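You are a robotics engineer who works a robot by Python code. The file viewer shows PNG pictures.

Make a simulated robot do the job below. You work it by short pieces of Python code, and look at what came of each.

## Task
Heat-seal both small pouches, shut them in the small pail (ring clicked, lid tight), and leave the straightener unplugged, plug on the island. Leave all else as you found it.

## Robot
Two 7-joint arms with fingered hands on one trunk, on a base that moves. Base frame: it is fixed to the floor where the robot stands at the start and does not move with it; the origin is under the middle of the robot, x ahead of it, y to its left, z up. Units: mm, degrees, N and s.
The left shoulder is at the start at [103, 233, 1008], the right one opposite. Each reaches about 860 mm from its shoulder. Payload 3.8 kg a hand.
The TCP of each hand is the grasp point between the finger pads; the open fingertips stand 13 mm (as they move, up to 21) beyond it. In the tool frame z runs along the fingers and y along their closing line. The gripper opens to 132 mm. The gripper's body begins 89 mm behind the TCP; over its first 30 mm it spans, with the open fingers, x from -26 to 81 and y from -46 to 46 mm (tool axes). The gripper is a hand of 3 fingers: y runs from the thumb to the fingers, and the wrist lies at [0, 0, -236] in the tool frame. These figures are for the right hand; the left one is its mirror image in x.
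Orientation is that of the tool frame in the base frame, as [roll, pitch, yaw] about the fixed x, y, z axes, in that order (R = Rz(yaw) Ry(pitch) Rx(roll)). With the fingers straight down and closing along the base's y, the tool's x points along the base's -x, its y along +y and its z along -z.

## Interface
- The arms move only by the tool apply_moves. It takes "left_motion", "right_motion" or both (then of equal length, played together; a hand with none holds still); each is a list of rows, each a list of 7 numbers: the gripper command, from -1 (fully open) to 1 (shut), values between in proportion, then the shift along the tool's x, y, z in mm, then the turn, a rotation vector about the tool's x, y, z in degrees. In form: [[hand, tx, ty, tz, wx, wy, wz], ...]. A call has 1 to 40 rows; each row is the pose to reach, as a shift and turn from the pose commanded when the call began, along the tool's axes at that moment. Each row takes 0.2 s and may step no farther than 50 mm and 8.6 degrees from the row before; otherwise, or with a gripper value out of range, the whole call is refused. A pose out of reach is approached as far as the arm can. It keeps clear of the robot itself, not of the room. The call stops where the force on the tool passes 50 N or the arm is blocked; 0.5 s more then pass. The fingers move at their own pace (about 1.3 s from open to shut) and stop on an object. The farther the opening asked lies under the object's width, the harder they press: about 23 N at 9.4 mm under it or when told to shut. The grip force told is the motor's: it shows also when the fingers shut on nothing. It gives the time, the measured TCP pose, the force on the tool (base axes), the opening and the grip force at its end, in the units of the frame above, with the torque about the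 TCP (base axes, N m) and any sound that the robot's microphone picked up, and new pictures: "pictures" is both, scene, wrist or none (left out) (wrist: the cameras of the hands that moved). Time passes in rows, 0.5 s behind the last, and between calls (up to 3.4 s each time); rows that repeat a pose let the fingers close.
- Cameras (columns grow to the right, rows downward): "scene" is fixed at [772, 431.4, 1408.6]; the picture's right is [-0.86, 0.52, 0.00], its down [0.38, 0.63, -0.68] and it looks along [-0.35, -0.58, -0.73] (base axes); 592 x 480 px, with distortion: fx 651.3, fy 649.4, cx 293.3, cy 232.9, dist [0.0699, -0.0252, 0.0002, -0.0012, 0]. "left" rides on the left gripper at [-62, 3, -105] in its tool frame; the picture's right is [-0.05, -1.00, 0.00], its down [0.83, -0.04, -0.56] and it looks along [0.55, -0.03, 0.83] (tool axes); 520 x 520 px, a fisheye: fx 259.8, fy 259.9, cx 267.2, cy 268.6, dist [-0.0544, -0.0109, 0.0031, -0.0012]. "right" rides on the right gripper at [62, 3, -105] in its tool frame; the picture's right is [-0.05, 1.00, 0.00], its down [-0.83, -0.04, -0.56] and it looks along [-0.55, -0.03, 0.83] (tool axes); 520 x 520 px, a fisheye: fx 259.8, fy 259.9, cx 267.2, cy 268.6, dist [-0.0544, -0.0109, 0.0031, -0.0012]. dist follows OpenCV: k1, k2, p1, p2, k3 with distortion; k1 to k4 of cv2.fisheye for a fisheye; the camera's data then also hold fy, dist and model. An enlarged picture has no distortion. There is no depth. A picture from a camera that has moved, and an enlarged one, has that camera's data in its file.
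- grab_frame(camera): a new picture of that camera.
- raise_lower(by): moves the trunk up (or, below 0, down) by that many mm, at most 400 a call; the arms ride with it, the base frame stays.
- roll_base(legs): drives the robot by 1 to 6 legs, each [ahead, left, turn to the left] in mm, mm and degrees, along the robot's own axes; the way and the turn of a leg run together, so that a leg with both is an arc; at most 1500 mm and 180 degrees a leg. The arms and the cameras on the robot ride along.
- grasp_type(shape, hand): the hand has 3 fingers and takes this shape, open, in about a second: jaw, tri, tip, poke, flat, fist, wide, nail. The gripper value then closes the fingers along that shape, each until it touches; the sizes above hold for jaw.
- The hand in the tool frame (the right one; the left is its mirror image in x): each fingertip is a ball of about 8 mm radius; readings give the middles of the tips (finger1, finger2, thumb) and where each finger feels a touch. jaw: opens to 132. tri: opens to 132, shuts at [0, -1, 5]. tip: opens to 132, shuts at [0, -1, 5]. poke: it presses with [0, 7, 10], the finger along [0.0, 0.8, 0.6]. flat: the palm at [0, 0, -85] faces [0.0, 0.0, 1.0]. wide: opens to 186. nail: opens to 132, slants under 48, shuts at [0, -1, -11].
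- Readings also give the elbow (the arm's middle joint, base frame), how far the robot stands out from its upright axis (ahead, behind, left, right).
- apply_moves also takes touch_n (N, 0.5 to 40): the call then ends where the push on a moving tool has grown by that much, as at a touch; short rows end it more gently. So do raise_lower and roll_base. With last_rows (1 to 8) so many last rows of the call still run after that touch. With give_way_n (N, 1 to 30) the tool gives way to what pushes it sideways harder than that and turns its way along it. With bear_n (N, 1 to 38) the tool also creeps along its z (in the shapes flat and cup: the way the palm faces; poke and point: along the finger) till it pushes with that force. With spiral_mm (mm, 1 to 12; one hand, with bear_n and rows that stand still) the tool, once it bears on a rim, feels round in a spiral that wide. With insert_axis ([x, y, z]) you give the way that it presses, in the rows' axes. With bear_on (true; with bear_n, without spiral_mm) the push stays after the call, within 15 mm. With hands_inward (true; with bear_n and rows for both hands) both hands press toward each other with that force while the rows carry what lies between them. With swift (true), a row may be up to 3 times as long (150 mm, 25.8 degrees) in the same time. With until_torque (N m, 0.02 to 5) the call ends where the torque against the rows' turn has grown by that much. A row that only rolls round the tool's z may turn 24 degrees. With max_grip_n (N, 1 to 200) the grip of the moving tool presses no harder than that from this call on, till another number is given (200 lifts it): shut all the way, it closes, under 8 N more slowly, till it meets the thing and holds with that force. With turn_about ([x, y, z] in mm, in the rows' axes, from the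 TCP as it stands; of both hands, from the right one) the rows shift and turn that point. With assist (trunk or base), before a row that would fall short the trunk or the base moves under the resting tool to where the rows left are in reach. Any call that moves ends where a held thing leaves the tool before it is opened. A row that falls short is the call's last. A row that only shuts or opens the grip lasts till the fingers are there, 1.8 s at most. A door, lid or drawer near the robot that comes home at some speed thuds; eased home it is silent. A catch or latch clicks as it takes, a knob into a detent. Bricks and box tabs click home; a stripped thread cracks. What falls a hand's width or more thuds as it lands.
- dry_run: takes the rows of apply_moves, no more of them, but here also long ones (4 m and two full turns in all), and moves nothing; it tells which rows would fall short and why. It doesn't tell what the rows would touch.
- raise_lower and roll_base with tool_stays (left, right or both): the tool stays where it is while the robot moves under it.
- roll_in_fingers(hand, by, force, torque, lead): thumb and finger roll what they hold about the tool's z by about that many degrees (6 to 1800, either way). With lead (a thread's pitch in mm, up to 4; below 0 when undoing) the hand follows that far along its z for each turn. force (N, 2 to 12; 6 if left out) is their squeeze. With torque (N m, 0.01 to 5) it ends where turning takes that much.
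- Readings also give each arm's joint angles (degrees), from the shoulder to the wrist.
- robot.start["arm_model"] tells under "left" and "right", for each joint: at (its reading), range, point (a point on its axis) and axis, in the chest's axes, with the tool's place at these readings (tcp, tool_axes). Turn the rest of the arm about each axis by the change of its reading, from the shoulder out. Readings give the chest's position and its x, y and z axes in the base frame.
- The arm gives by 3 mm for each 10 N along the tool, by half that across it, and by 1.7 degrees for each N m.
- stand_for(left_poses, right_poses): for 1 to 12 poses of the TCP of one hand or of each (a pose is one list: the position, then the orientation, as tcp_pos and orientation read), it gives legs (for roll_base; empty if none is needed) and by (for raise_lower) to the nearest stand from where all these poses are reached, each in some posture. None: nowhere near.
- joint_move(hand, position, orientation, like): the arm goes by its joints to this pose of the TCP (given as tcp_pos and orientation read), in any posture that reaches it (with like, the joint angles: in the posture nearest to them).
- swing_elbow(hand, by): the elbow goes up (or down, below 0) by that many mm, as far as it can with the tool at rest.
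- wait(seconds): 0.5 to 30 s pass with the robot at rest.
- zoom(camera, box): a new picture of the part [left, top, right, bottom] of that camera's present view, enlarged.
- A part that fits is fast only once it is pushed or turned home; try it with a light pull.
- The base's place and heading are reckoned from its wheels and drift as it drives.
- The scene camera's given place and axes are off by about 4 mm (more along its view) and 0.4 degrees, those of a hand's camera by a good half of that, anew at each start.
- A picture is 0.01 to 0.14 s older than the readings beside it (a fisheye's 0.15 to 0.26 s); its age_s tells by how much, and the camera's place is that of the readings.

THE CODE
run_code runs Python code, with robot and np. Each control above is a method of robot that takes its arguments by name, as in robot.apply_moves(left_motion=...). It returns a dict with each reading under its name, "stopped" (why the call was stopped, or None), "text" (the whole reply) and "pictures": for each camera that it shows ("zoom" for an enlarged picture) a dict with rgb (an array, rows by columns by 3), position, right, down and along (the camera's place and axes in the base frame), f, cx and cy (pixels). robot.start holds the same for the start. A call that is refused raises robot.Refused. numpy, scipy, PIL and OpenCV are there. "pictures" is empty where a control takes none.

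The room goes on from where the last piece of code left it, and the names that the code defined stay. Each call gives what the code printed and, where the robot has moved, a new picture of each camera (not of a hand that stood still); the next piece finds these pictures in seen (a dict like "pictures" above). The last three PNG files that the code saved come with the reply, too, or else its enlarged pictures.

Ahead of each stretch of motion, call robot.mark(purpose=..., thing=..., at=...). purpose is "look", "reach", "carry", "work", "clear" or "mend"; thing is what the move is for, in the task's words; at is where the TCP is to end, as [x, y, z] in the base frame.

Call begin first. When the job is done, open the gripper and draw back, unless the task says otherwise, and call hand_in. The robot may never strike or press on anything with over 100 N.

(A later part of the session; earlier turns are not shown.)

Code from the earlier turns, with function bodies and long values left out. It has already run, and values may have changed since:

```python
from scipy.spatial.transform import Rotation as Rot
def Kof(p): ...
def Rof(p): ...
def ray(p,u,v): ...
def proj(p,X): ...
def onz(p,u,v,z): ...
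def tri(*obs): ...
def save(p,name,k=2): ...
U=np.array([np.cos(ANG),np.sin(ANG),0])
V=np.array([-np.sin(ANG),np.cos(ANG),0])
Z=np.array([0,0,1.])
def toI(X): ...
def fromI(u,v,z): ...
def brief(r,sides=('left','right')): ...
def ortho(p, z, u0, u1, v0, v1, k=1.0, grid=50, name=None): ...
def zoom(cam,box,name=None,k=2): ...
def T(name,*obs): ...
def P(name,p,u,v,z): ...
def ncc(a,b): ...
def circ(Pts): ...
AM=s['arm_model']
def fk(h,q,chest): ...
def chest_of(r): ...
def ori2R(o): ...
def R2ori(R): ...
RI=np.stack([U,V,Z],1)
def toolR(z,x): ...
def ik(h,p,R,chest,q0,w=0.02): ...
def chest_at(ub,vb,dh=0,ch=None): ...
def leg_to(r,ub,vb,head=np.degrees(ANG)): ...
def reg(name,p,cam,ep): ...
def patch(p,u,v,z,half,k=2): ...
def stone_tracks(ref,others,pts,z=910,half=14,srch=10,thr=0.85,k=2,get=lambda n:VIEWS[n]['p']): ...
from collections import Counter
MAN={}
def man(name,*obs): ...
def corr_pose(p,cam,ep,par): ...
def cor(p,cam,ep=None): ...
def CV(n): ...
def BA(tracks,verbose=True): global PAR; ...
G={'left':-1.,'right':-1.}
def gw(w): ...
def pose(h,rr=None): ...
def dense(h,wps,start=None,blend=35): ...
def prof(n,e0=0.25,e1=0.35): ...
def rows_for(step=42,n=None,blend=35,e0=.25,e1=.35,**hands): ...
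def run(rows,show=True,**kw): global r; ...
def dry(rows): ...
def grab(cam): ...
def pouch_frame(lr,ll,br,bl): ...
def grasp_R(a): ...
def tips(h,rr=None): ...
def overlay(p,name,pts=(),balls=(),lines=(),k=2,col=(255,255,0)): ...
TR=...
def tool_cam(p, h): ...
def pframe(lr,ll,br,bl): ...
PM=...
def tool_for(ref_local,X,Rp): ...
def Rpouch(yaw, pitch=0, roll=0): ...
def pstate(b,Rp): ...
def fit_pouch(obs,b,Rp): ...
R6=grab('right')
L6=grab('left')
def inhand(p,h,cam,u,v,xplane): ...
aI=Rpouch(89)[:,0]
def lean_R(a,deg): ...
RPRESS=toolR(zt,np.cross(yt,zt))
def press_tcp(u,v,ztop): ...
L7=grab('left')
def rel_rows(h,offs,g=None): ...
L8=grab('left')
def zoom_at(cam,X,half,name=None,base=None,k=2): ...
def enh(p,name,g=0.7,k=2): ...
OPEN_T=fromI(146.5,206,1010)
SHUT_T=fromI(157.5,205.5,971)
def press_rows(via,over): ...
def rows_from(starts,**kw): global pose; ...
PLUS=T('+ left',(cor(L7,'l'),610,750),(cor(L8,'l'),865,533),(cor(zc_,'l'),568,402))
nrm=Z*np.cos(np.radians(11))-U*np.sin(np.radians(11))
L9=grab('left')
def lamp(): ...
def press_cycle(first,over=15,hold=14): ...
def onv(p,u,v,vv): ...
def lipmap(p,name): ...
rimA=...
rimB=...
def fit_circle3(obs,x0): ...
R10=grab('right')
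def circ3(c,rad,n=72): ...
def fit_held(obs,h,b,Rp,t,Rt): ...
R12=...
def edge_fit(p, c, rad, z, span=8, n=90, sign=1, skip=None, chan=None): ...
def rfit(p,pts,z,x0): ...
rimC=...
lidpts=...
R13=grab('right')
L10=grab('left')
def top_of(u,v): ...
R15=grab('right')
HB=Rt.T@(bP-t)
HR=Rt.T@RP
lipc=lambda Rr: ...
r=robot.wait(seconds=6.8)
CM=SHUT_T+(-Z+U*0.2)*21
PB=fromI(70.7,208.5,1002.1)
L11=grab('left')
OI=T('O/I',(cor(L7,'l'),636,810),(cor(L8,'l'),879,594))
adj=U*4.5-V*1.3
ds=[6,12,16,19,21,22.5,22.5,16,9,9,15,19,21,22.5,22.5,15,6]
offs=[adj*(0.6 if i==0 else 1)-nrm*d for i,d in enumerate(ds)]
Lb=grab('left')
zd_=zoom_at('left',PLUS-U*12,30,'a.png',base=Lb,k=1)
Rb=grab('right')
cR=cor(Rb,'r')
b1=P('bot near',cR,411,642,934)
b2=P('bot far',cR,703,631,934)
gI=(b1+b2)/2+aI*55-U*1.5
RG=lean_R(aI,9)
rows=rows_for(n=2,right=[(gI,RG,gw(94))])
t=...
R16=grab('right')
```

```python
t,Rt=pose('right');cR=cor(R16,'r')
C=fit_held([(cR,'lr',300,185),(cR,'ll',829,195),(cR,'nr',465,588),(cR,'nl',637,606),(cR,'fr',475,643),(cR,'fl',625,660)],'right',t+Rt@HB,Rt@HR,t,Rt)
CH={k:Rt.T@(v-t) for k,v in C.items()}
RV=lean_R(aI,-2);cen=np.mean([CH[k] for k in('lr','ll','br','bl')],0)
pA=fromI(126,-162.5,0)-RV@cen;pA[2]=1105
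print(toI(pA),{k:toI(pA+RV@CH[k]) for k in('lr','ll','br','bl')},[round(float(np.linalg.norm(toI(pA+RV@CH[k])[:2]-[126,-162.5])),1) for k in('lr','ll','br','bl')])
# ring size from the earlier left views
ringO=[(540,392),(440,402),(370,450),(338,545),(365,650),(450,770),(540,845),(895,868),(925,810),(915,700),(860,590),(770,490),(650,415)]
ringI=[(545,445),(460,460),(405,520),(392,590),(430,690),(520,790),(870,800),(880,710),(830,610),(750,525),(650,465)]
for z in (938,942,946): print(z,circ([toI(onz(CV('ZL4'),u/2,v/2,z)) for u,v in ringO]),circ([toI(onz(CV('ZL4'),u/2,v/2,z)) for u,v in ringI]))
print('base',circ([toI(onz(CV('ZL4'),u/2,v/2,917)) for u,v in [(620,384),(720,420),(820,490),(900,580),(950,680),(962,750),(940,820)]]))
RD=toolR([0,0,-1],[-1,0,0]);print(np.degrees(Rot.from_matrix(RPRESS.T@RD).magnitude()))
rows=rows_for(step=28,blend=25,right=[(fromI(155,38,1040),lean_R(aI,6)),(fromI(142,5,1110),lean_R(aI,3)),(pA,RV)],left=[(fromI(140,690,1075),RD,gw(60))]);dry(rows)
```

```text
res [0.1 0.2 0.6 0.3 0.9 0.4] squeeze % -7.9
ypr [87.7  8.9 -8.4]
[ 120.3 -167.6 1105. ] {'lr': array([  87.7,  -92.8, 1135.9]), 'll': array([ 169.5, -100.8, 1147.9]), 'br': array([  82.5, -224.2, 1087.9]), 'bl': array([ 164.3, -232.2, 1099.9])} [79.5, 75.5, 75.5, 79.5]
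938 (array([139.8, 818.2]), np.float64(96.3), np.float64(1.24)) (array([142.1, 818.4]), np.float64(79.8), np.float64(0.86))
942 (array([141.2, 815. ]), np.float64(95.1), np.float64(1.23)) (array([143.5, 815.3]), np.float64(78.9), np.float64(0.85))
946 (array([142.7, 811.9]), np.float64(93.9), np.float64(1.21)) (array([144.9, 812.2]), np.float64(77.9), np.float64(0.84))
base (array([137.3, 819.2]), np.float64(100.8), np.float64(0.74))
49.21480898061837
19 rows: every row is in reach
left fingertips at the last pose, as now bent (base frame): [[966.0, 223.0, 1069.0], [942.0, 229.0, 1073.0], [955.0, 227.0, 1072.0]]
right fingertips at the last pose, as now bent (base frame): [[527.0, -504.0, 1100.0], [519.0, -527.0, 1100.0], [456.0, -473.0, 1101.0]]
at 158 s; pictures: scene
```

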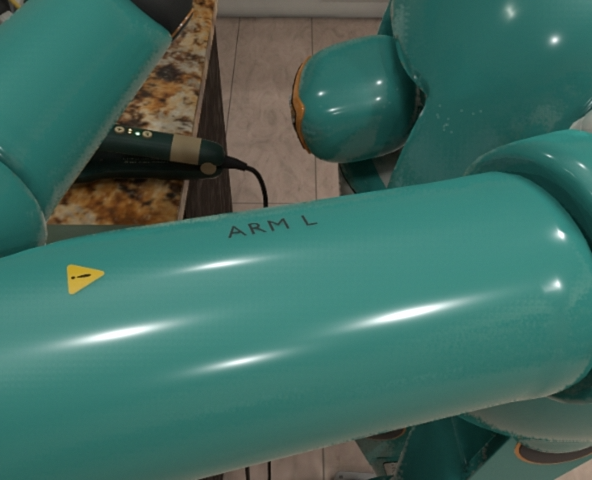

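```python
rows=rows_for(step=28,blend=25,right=[(fromI(155,38,1040),lean_R(aI,6)),(fromI(142,5,1110),lean_R(aI,3)),(pA,RV)],left=[(fromI(141,726,1070),RD,gw(60))])
run(rows);R17=grab('right');save(R17,'a.png',1)
if r['stopped'] is None and r['right_width']>50:
    p=pA.copy();p[2]=975
    run(rows_for(step=14,e0=0.05,e1=0.2,right=[(p,RV)]),touch_n=2.2);print(r['right_fingertips'])
R18=grab('right');save(R18,'b.png');L12=grab('left');save(L12,'c.png')
```

```text
t 164.1 stopped None
left I [ 141.9  726.4 1068.8] pos [973.7, 258.1, 1068.8] ori [-179.6, -0.1, 148.3] F [0.2, -0.4, 0.8] T [0.0, 0.01, 0.02] w 58.9 gf 0.1 
   q [88.1, 85.3, -67.8, 91.7, -77.1, 96.1, -62.6] elbow [-130.5  841.8 1266.6]
right I [ 121.5 -169.2 1106.6] pos [491.0, -496.5, 1106.6] ori [-179.9, -1.8, 58.0] F [0.2, -0.9, -2.0] T [-0.02, -0.01, 0.01] w 61.4 gf 10.0 
   q [95.6, 92.8, -77.2, 79.9, 106.6, -98.4, 10.0] elbow [-173.3 -193.8 1288.6]
base [374.5, 155.0, -31.7] chest [361.6, 165.3, 1181.9] trunk [-479.0, 2.0]
  > right_touch: [[10.7, 41.8, -18.9], [-12.3, 35.0, 2.6], [-0.1, -36.2, -3.0]]
t 170.1 stopped stopped in row 11 (right hand): the force on the tool changed by as much as was asked; the commanded pose now lies on the row's line, as far along as the tool got
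right I [ 120.4 -166.2  976.9] pos [491.6, -493.4, 976.9] ori [179.9, -2.3, 57.5] F [-0.2, 0.3, -2.1] T [0.0, -0.02, 0.02] w 46.5 gf 10.1 
   q [84.2, 92.2, -85.0, 86.5, 106.4, -78.4, 11.4] elbow [-174.2 -202.3 1262.2]
base [374.5, 155.0, -31.7] chest [360.3, 166.1, 1182.8] trunk [-481.0, 0.0]
  > right_touch: [[13.6, 43.3, -43.9], [-13.3, 31.8, -4.8], [-1.1, -30.0, -1.8]]
[[12.2, 26.5, 4.1], [-12.4, 28.4, 3.1], [0.5, -35.1, 3.9]]
at 170 s; pictures: scene, right, left, a.png, b.png, c.png
```

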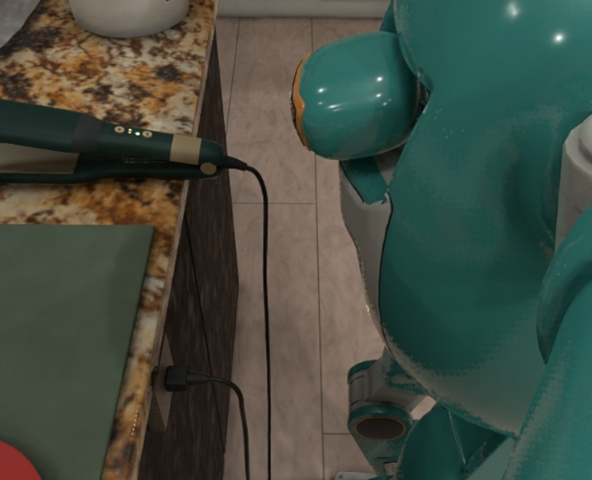

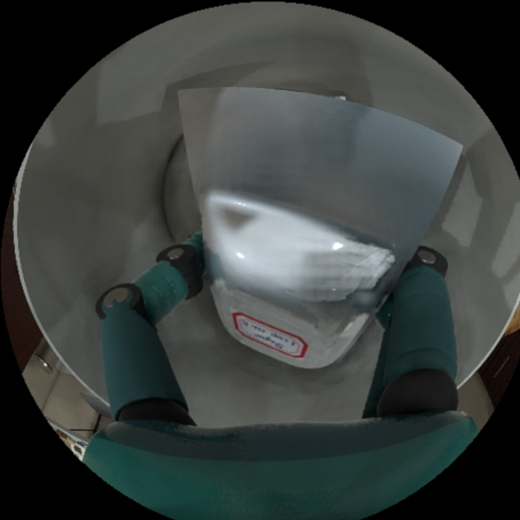

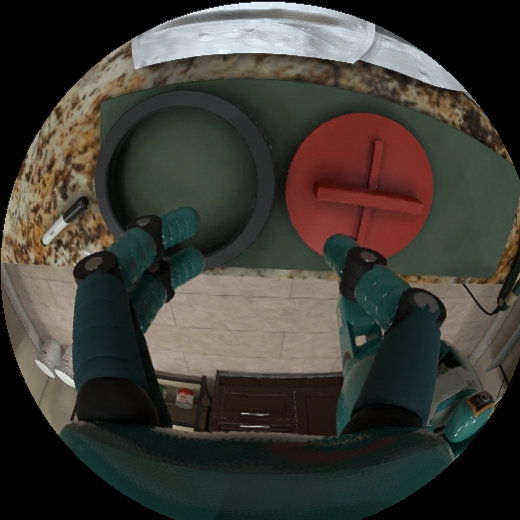

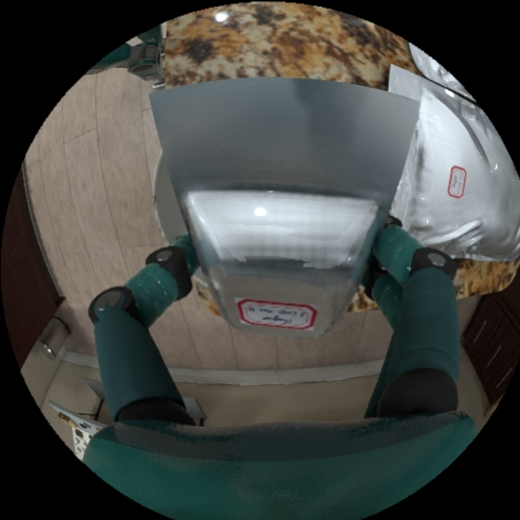

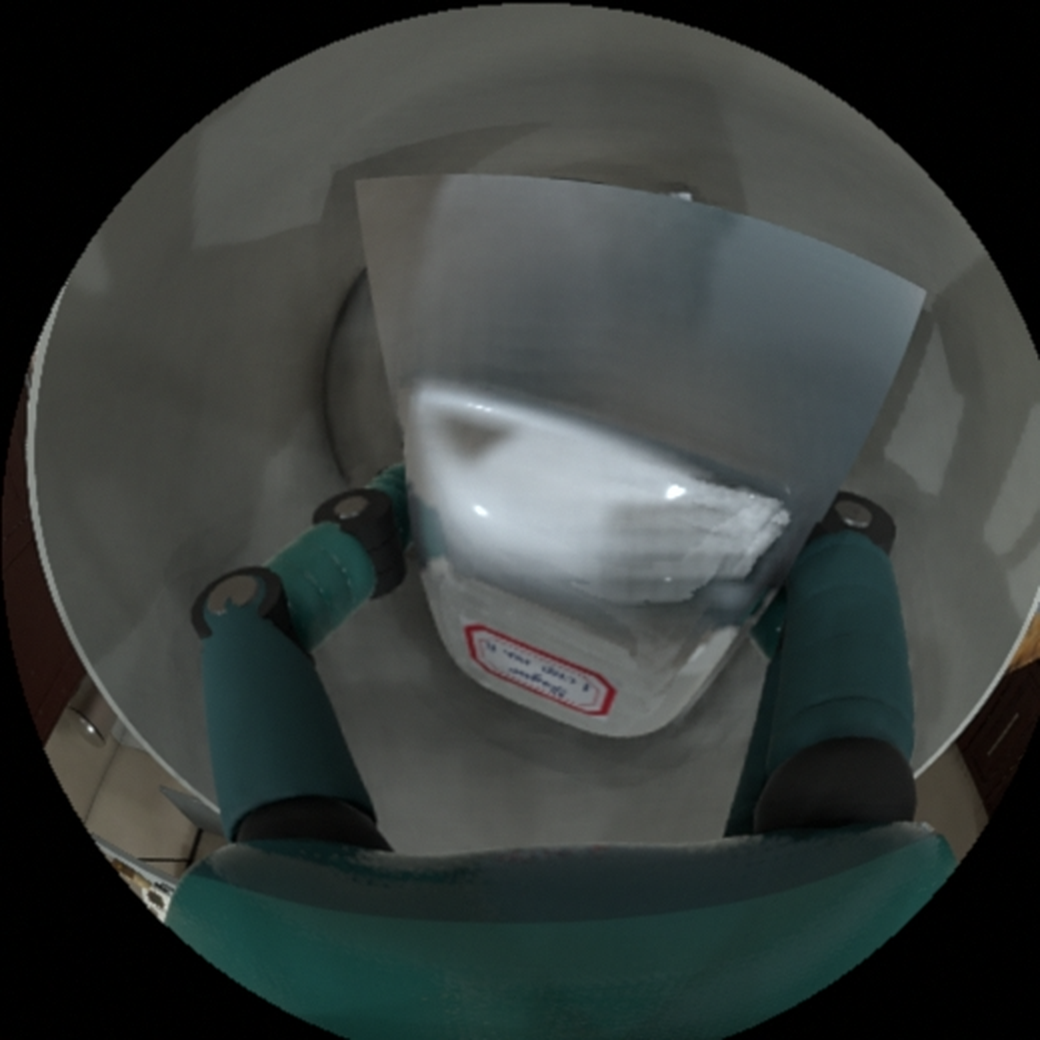

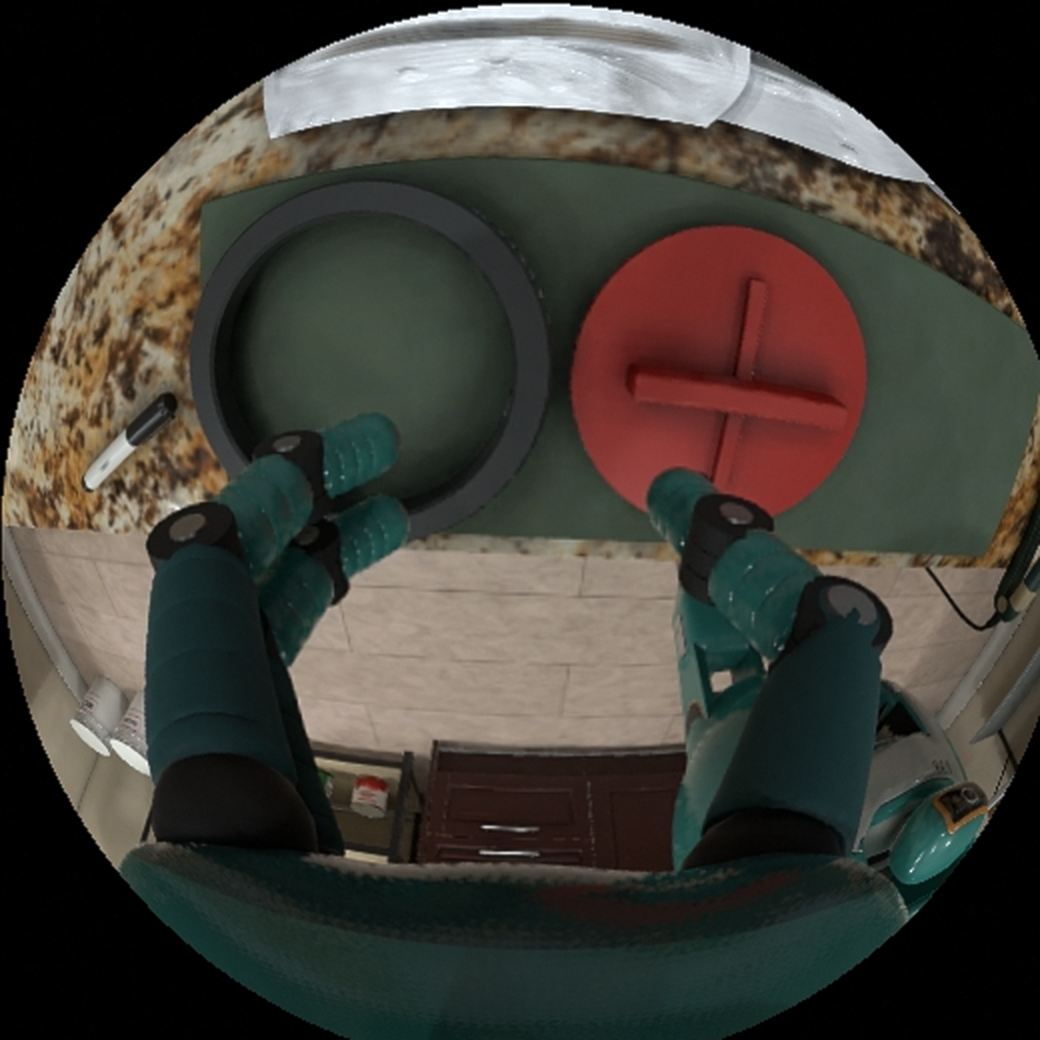

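```python
t,Rt=pose('right');G['right']=gw(48)
robot.mark(purpose='clear',thing='small pouch no. 6',at=[float(x) for x in fromI(121,-165,1080)])
run(rows_for(n=8,blend=4,e0=0,e1=.01,right=[(t+Z*2,Rt,gw(70)),(t+Z*5+V*2+U*1,lean_R(aI,0),gw(100))]),touch_n=6)
save(grab('right'),'a.png')
if r['stopped'] is None:
    run(rows_for(step=20,right=[(fromI(121,-164,1080),lean_R(aI,0))]));print(r['right_fingertips'])
    R19=grab('right');save(R19,'b.png')
```

```text
t 172.2 stopped None
right I [ 121.3 -164.   980.5] pos [493.5, -492.0, 980.5] ori [179.8, 0.0, 57.6] F [0.4, -0.3, 0.1] T [-0.02, -0.01, -0.04] w 98.3 gf 0.0 
   q [85.1, 92.1, -84.9, 88.1, 104.0, -79.4, 13.6] elbow [-174.7 -199.  1266.2]
base [374.5, 155.0, -31.7] chest [360.2, 166.2, 1182.8] trunk [-481.0, 0.0]
t 173.9 stopped None
right I [ 121.3 -165.  1080.9] pos [493.0, -492.8, 1080.9] ori [179.8, -0.1, 57.6] F [-0.4, 0.8, -0.7] T [0.0, 0.0, -0.03] w 98.7 gf 0.0 
   q [93.3, 93.0, -78.7, 83.9, 105.3, -94.4, 12.6] elbow [-175.  -196.9 1284.6]
base [374.5, 155.0, -31.7] chest [360.2, 166.3, 1182.8] trunk [-481.0, 0.0]
[[11.6, 56.9, 5.4], [-12.1, 58.2, 5.6], [-0.2, -59.0, 3.9]]
at 174 s; pictures: scene, right, a.png, b.png
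```

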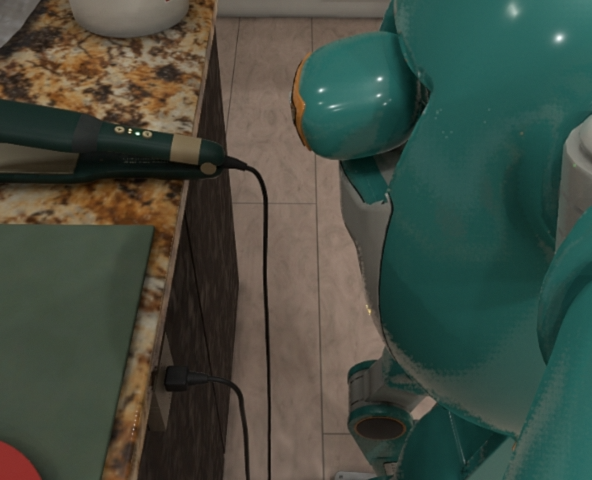

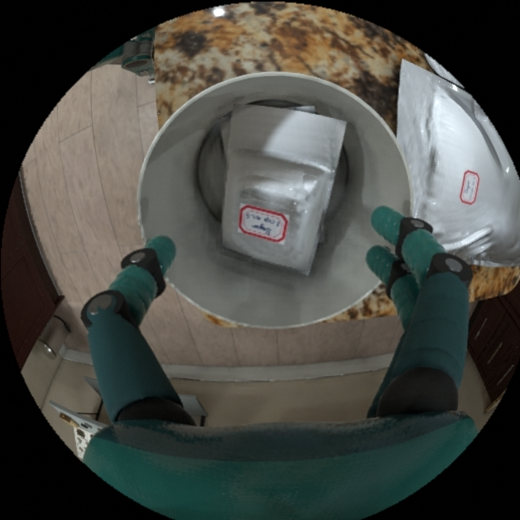

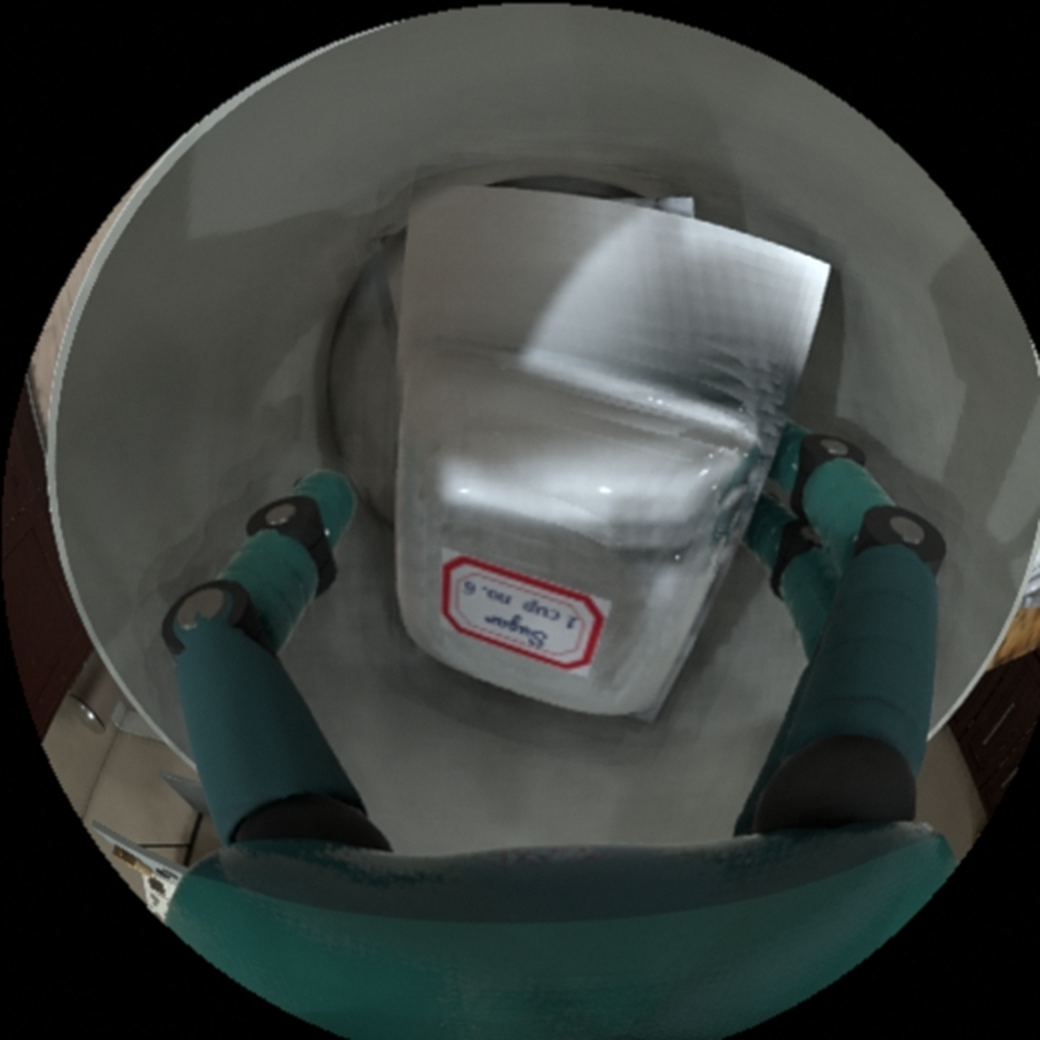

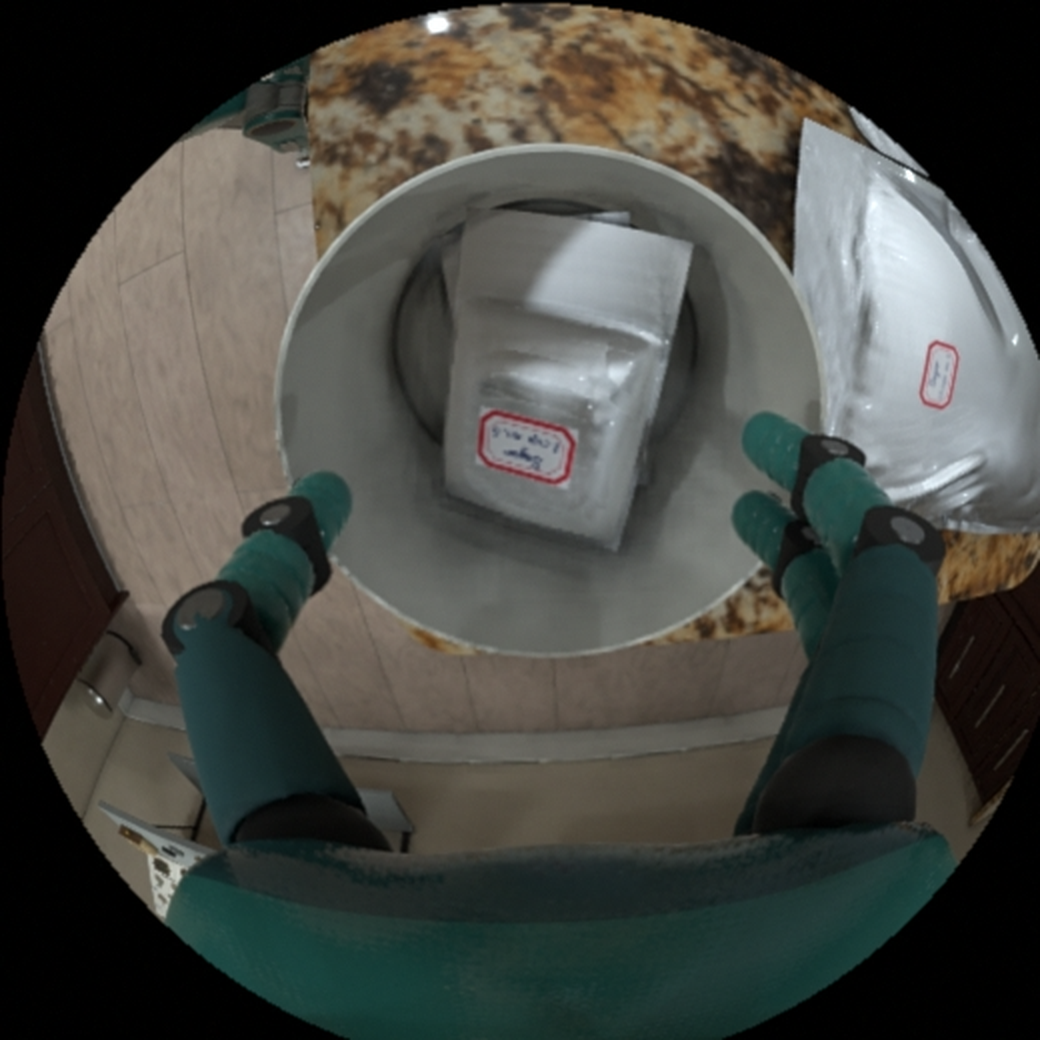

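```python
for n,p in [('R6',R6),('R10',R10),('R12',R12),('R16',R16),('R19',R19),('R15',R15),('R13',R13)]: reg(n,p,'r',1)
for n,p in [('L6',L6),('L7',L7),('L8',L8),('L9',L9),('L10',L10),('L12',L12),('L11',L11)]: reg(n,p,'l',1)
gc=lambda n:CV(n)
def trk(ref,others,pts,**kw):
    out=stone_tracks(ref,others,pts,z=911,get=gc,**kw);return out
pts=[(u,v) for u in range(20,270,18) for v in range(-70,175,18)]
T2=trk('R2',['R6','R10','R12','R16','R19','R15','L7','L9','L11','S0','ZS3','R1'],pts,half=11,srch=10,thr=0.86)
pts=[(u,272) for u in range(20,285,12)]+[(266,v) for v in range(290,800,14)]
T2+=trk('L2',['L6','L7','L8','L9','L10','L12','L11','R2','R3','R13'],pts,half=9,srch=8,thr=0.86)
print(len(T2),Counter(o[0] for t in T2 for o in t['obs']))
MANs=[t for k,t in MAN.items()]
BA(TR+T2+MANs)
for k in ('+','plate near l','mat near r','A lip r'): print(k,toI(MAN[k]['X']))
```

```text
210 Counter({'R2': 200, 'L9': 139, 'L11': 129, 'R1': 129, 'S0': 115, 'L7': 79, 'ZS3': 78, 'R15': 59, 'R6': 50, 'R16': 45, 'L2': 39, 'R12': 34, 'L10': 31, 'L8': 31, 'R10': 26, 'R3': 26, 'R13': 24, 'L12': 23, 'L6': 22, 'R19': 16})
{'s': array([-9.19, -3.77,  0.64, -0.07,  0.59,  0.05]), 'r': array([-2.74,  6.6 ,  1.07,  0.56,  0.07,  0.14]), 'l': array([4.13, 1.23, 1.27, 0.01, 0.06, 0.08]), 'z0': np.float64(910.5796250350462), 'ep': {1: array([0., 0., 0.]), 0: array([-0.54, -1.3 , -0.28])}}
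{'L10': 2.05, 'L11': 0.55, 'L12': 0.44, 'L2': 0.54, 'L6': 1.05, 'L7': 1.73, 'L8': 1.52, 'L9': 0.79, 'R0': 2.98, 'R1': 0.59, 'R10': 0.84, 'R12': 1.09, 'R13': 1.32, 'R15': 1.12, 'R16': 1.42, 'R19': 1.2, 'R2': 0.54, 'R3': 0.66, 'R6': 1.17, 'S0': 0.44, 'ZL1': 1.2, 'ZL2': 0.28, 'ZL5': 0.69, 'ZL6': 0.36, 'ZR1': 1.73, 'ZR2': 1.37, 'ZR3': 0.71, 'ZR4': 0.63, 'ZR6': 0.3, 'ZR7': 0.32, 'ZR8': 0.86, 'ZS1': 0.96, 'ZS2': 0.66, 'ZS3': 0.38, 'z1': 0.39, 'zc': 0.43}
+ [ 68.9 207.5 971.8]
plate near l [122.9 232.9 932.3]
mat near r [ 27.5 296.8 917.4]
A lip r [ 63.8 313.3 940.5]
at 174 s; pictures: none, as the robot has not moved
```

```python
cR=CV('R19')
b,Rp=fit_pouch([(cR,'lr',468,208),(cR,'ll',694,243),(cR,'bl',616,551),(cR,'br',445,490),(cR,'nr',481,406),(cR,'nl',580,426),(cR,'fl',569,489),(cR,'fr',474,463)],fromI(120,-235,970),Rpouch(85,0,-15))
print({k:toI(b+Rp@PM[k]) for k in PM})
rimD=[(550,146),(440,167),(345,228),(290,315),(277,400),(288,485),(385,610),(470,647),(560,655),(660,637),(740,590),(820,455),(824,370),(795,280),(728,205),(640,160)]
rimE=[(66,290),(38,360),(30,440),(42,560),(75,650),(130,730),(195,795),(1030,622),(990,700),(930,768)]
print('rim',fit_circle3([(CV('R12'),rimC),(cR,rimD),(cor(R18,'r'),rimE)],[122,-163,1050,86]))
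print('rim far',fit_circle3([(CV('R12'),rimC),(cR,rimD),(CV('ZR3'),rimA),(CV('ZR7'),rimB)],[122,-163,1050,86]))
ZL15=zoom('left',[88,80,285,277],'a.png');ZL16=zoom('left',[278,100,445,267],'b.png');ZL17=zoom('left',[92,130,150,210]);enh(ZL17,'c.png',0.55)
```

```text
res [0.5 0.2 1.5 1.3 0.7 1.8 1.3 1.2 0.3] scale y,z,x % [ 0.6 -0.2 -0.7]
{'lr': array([ 99. , -87.7, 970. ]), 'll': array([ 181.2, -106.8, 1001.2]), 'br': array([  70.3, -224.5,  961.9]), 'bl': array([ 152.6, -243.6,  993.1]), 'nr': array([  98.7, -169.9,  993.9]), 'nl': array([ 134.4, -178.2, 1007.5]), 'fr': array([  93.4, -195.3,  992.4]), 'fl': array([ 129.1, -203.6, 1005.9])}
rim (array([ 125.4, -167.5, 1045.3,   89.4]), np.float64(1.2340919108059))
rim far (array([ 125.4, -166.3, 1045.5,   88.4]), np.float64(1.974906803616283))
at 174 s; pictures: a.png, b.png, c.png
```

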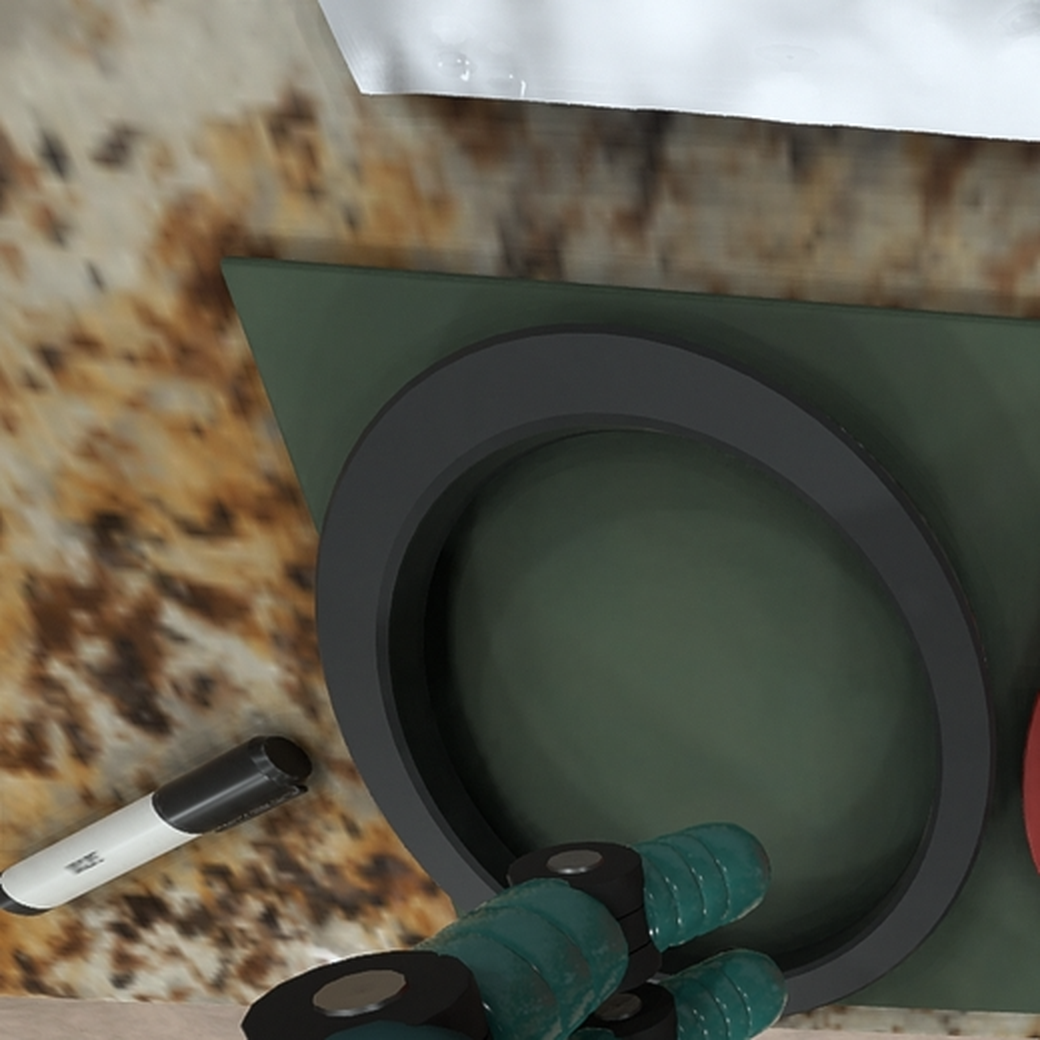

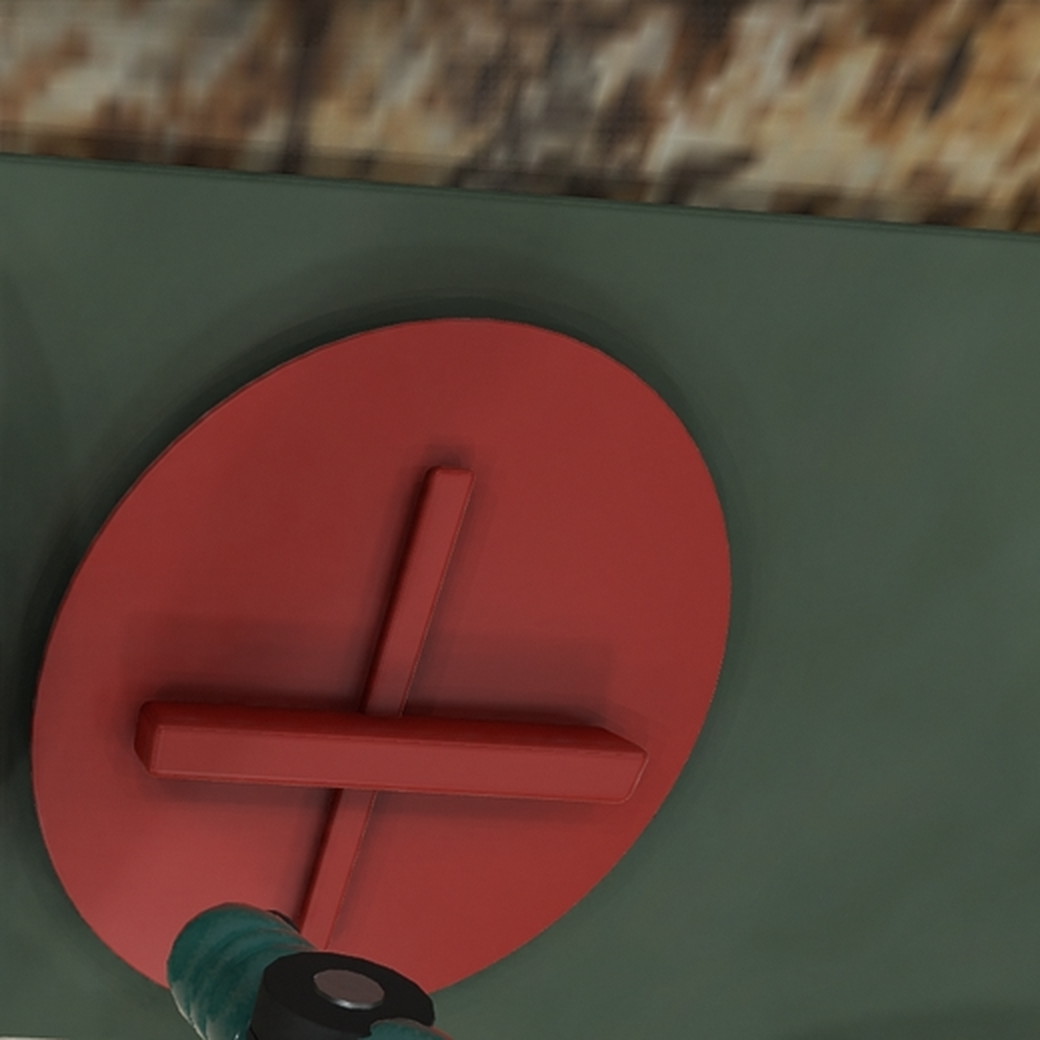

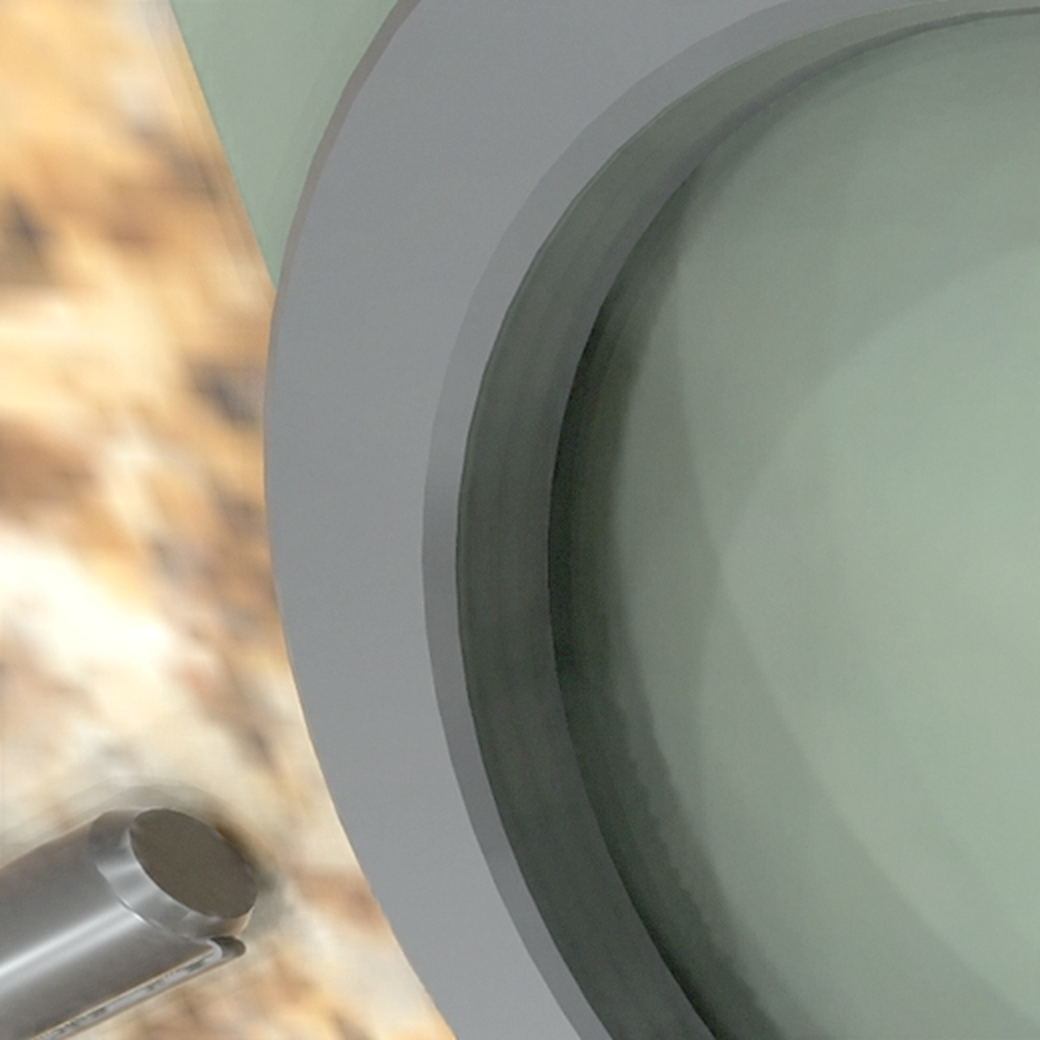

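```python
c15=cor(ZL15,'l');c4=CV('ZL4');c16=cor(ZL16,'l');c3=CV('ZL3')
ringO2=[(590,334),(480,352),(390,410),(335,505),(320,620),(350,750),(420,870),(860,985),(950,890),(988,770),(965,620),(900,500),(800,410),(690,352)]
ringI2=[(600,414),(500,438),(420,505),(383,600),(385,720),(440,830),(830,965),(910,900),(943,790),(925,660),(860,550),(770,470),(680,425)]
xo=fit_circle3([(c4,ringO),(c15,ringO2)],[141,815,942,95]);xi=fit_circle3([(c4,ringI),(c15,ringI2)],[141,815,942,78]);print('ring outer',xo,'inner',xi)
zt=(xo[0][2]+xi[0][2])/2
c17=cor(ZL17,'l');cen=(xo[0][:2]+xi[0][:2])/2
def rz(p,uv,cen,rad=None,z=None):
    if z is not None: X=toI(onz(p,uv[0]/2,uv[1]/2,z));return round(float(np.hypot(*(X[:2]-cen))),1)
    zs=np.arange(880,1100,0.1);o,d=ray(p,uv[0]/2,uv[1]/2);Q=toI(o+np.outer((zs-o[2])/d[2],d));e=abs(np.hypot(Q[:,0]-cen[0],Q[:,1]-cen[1])-rad);return zs[np.argmin(e)]
print('outer r',rz(c17,(264,460),cen,z=zt),'chamfer top',rz(c17,(422,560),cen,z=zt),'chamfer bottom',rz(c17,(457,560),cen,z=zt-2))
rb=rz(c17,(457,560),cen,z=zt-2);print('bore bottom z',rz(c17,(548,570),cen,rad=rb))
lid2=[(465,319),(340,342),(220,405),(110,510),(50,630),(34,750),(55,870),(120,960),(480,975),(590,895),(685,765),(730,610),(715,480),(650,380),(560,332)]
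for z in (928,931,934): print('lid',z,circ([toI(onz(c16,u/2,v/2,z)) for u,v in lid2]),circ([toI(onz(c3,u/2,v/2,z)) for u,v in lidpts]))
for z in (946,949,952): print('bar top',z,[toI(onz(c16,u/2,v/2,z))[:2] for u,v in [(160,726),(151,772),(646,752),(624,801)]])
print('rib ends',[toI(onz(c16,u/2,v/2,935))[:2] for u,v in [(450,471),(315,945)]])
```

```text
ring outer (array([139.5, 809.5, 945.3,  94.8]), np.float64(1.0506242235892895)) inner (array([140.4, 807.4, 948.4,  79.4]), np.float64(1.605985741609216))
outer r 95.9 chamfer top 81.2 chamfer bottom 79.0
bore bottom z 928.8000000000111
lid 928 (array([136.5, 614.5]), np.float64(87.5), np.float64(0.51)) (array([136.1, 613.1]), np.float64(86.7), np.float64(1.0))
lid 931 (array([137.4, 615.9]), np.float64(86.5), np.float64(0.5)) (array([137.2, 612.6]), np.float64(85.9), np.float64(0.99))
lid 934 (array([138.2, 617.2]), np.float64(85.4), np.float64(0.49)) (array([138.3, 612.1]), np.float64(85.2), np.float64(0.98))
bar top 946 [array([142.3, 673. ]), array([131.2, 673.4]), array([141.3, 553.2]), array([128.9, 553.2])]
bar top 949 [array([143.1, 673.7]), array([132.1, 674.1]), array([142.1, 555.5]), array([129.9, 555.4])]
bar top 952 [array([143.9, 674.4]), array([133.1, 674.8]), array([142.9, 557.8]), array([130.9, 557.7])]
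rib ends [array([196.8, 615.9]), array([ 79.5, 615.5])]
at 174 s; pictures: none, as the robot has not moved
```

```python
ps=grab('scene'); pl=grab('left'); pr=grab('right')
save(ps,'s.png'); save(pl,'l.png'); save(pr,'r.png')
```

```text
at 174 s; pictures: s.png, l.png, r.png
```

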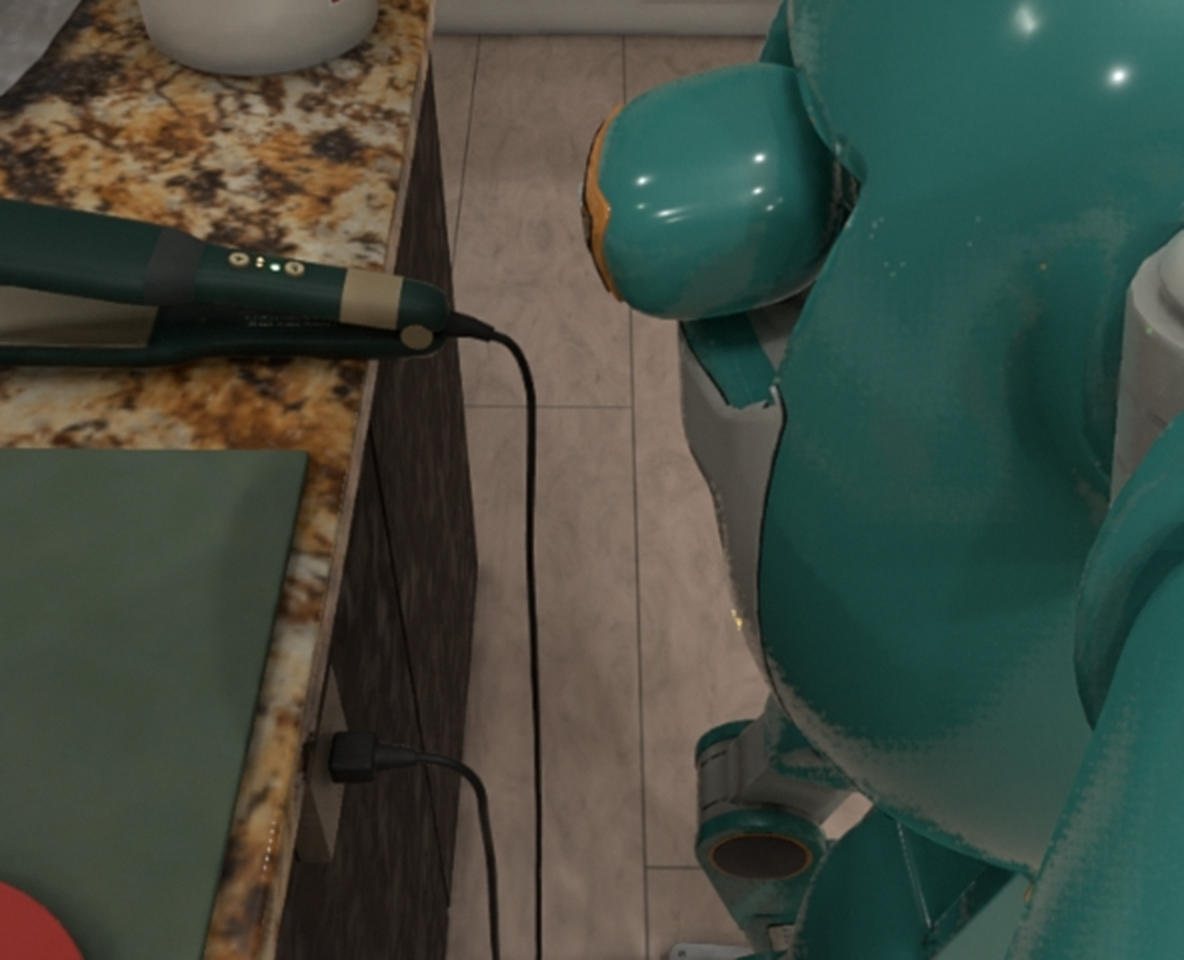

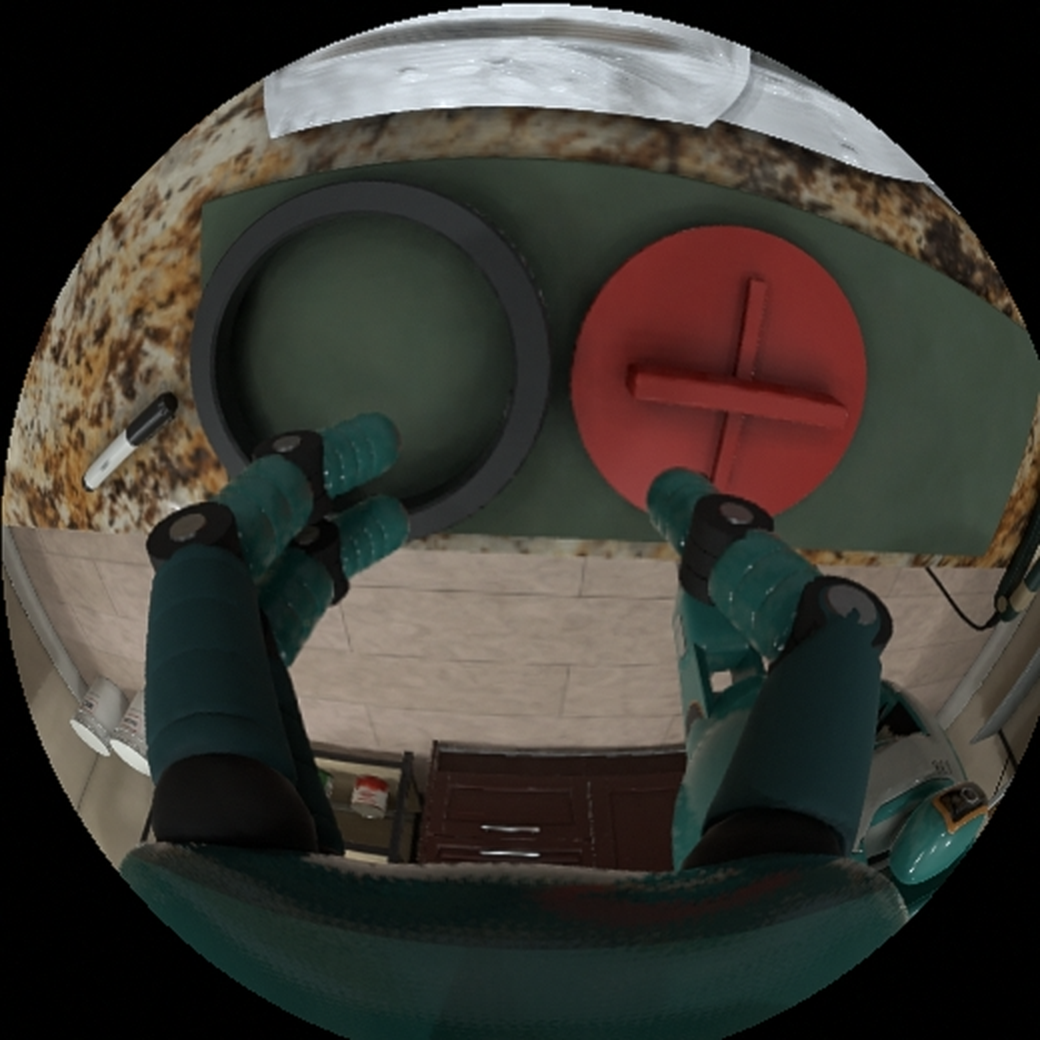

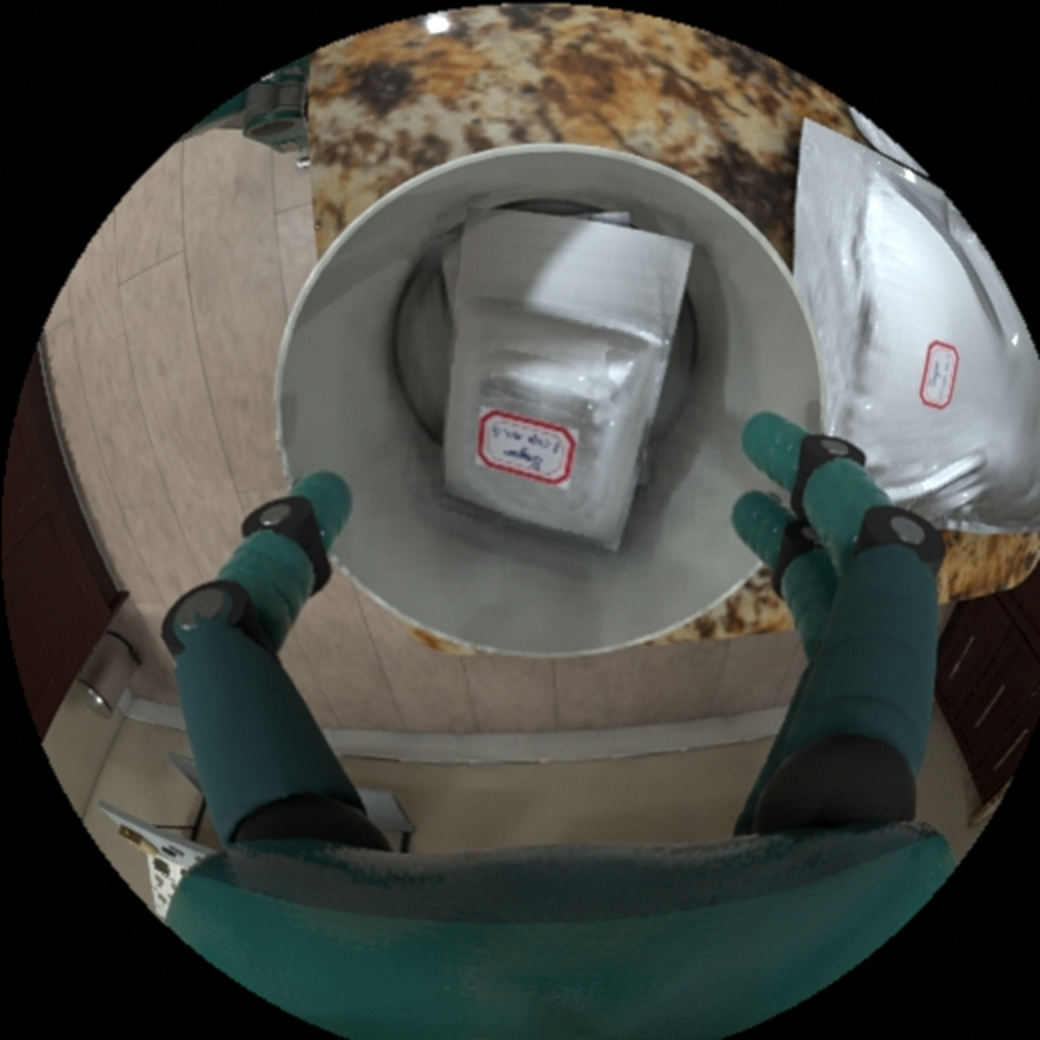

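```python
print(AM['right']['range']); print(AM['left']['range'])
print('RD in I', RI.T@RD)
print(r['text'])
def Rdown(az):  # tool z down, tool x at azimuth az (deg) from +U toward +V
    a=np.radians(az); return toolR([0,0,-1],[np.cos(a),np.sin(a),0])
qr=np.array(r['right_joint angles'],float); ql=np.array(r['left_joint angles'],float)
x,y,hd=r['robot x, y, heading']; print(toI([x,y,0]))
```

```text
[[-66.0, 170.0], [-23.0, 147.0], [-147.0, 147.0], [2.0, 144.0], [-164.0, 164.0], [-115.0, 115.0], [-172.0, 172.0]]
[[-66.0, 170.0], [-23.0, 147.0], [-147.0, 147.0], [2.0, 144.0], [-164.0, 164.0], [-115.0, 115.0], [-172.0, 172.0]]
RD in I [[-1. -0.  0.]
 [ 0.  1.  0.]
 [ 0.  0. -1.]]
time_s: 173.9
left_tcp_pos: [973.7, 258.0, 1068.7]
left_orientation: [-179.6, 0.0, 148.3]
left_contact_force: [0.9, 0.7, -0.2]
left_torque: [0.0, 0.01, -0.01]
left_width: 59.0
left_finger_force: 0.1
left_shape: jaw
left_fingertips: [[-12.1, 38.3, 4.7], [11.2, 36.9, 6.6], [0.0, -39.0, 4.1]]
left_joint angles: [89.1, 85.1, -69.9, 91.4, -76.8, 95.3, -62.8]
left_elbow: [796.6, 497.3, 1269.8]
right_tcp_pos: [493.0, -492.8, 1080.9]
right_orientation: [179.8, -0.1, 57.6]
right_contact_force: [-0.4, 0.8, -0.7]
right_torque: [0.0, 0.0, -0.03]
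right_width: 98.7
right_finger_force: 0.0
right_shape: jaw
right_fingertips: [[11.6, 56.9, 5.4], [-12.1, 58.2, 5.6], [-0.2, -59.0, 3.9]]
right_joint angles: [93.3, 93.0, -78.7, 83.9, 105.3, -94.4, 12.6]
right_elbow: [223.2, -366.2, 1284.6]
right joints allow a turn about the tool's z of: [160.0, -180.0]
trunk travel left (down, up): [-481.0, 0.0]
robot x, y, heading: [374.5, 155.0, -31.7]
stands out: [545.0, 280.0, 580.0, 593.0]
chest position: [360.2, 166.3, 1182.8]
chest axes: [[0.8461, -0.5185, -0.1234], [0.5225, 0.8527, 0.0], [0.1053, -0.0645, 0.9924]]
[-316.5  327.     0. ]
at 174 s; pictures: none, as the robot has not moved
```

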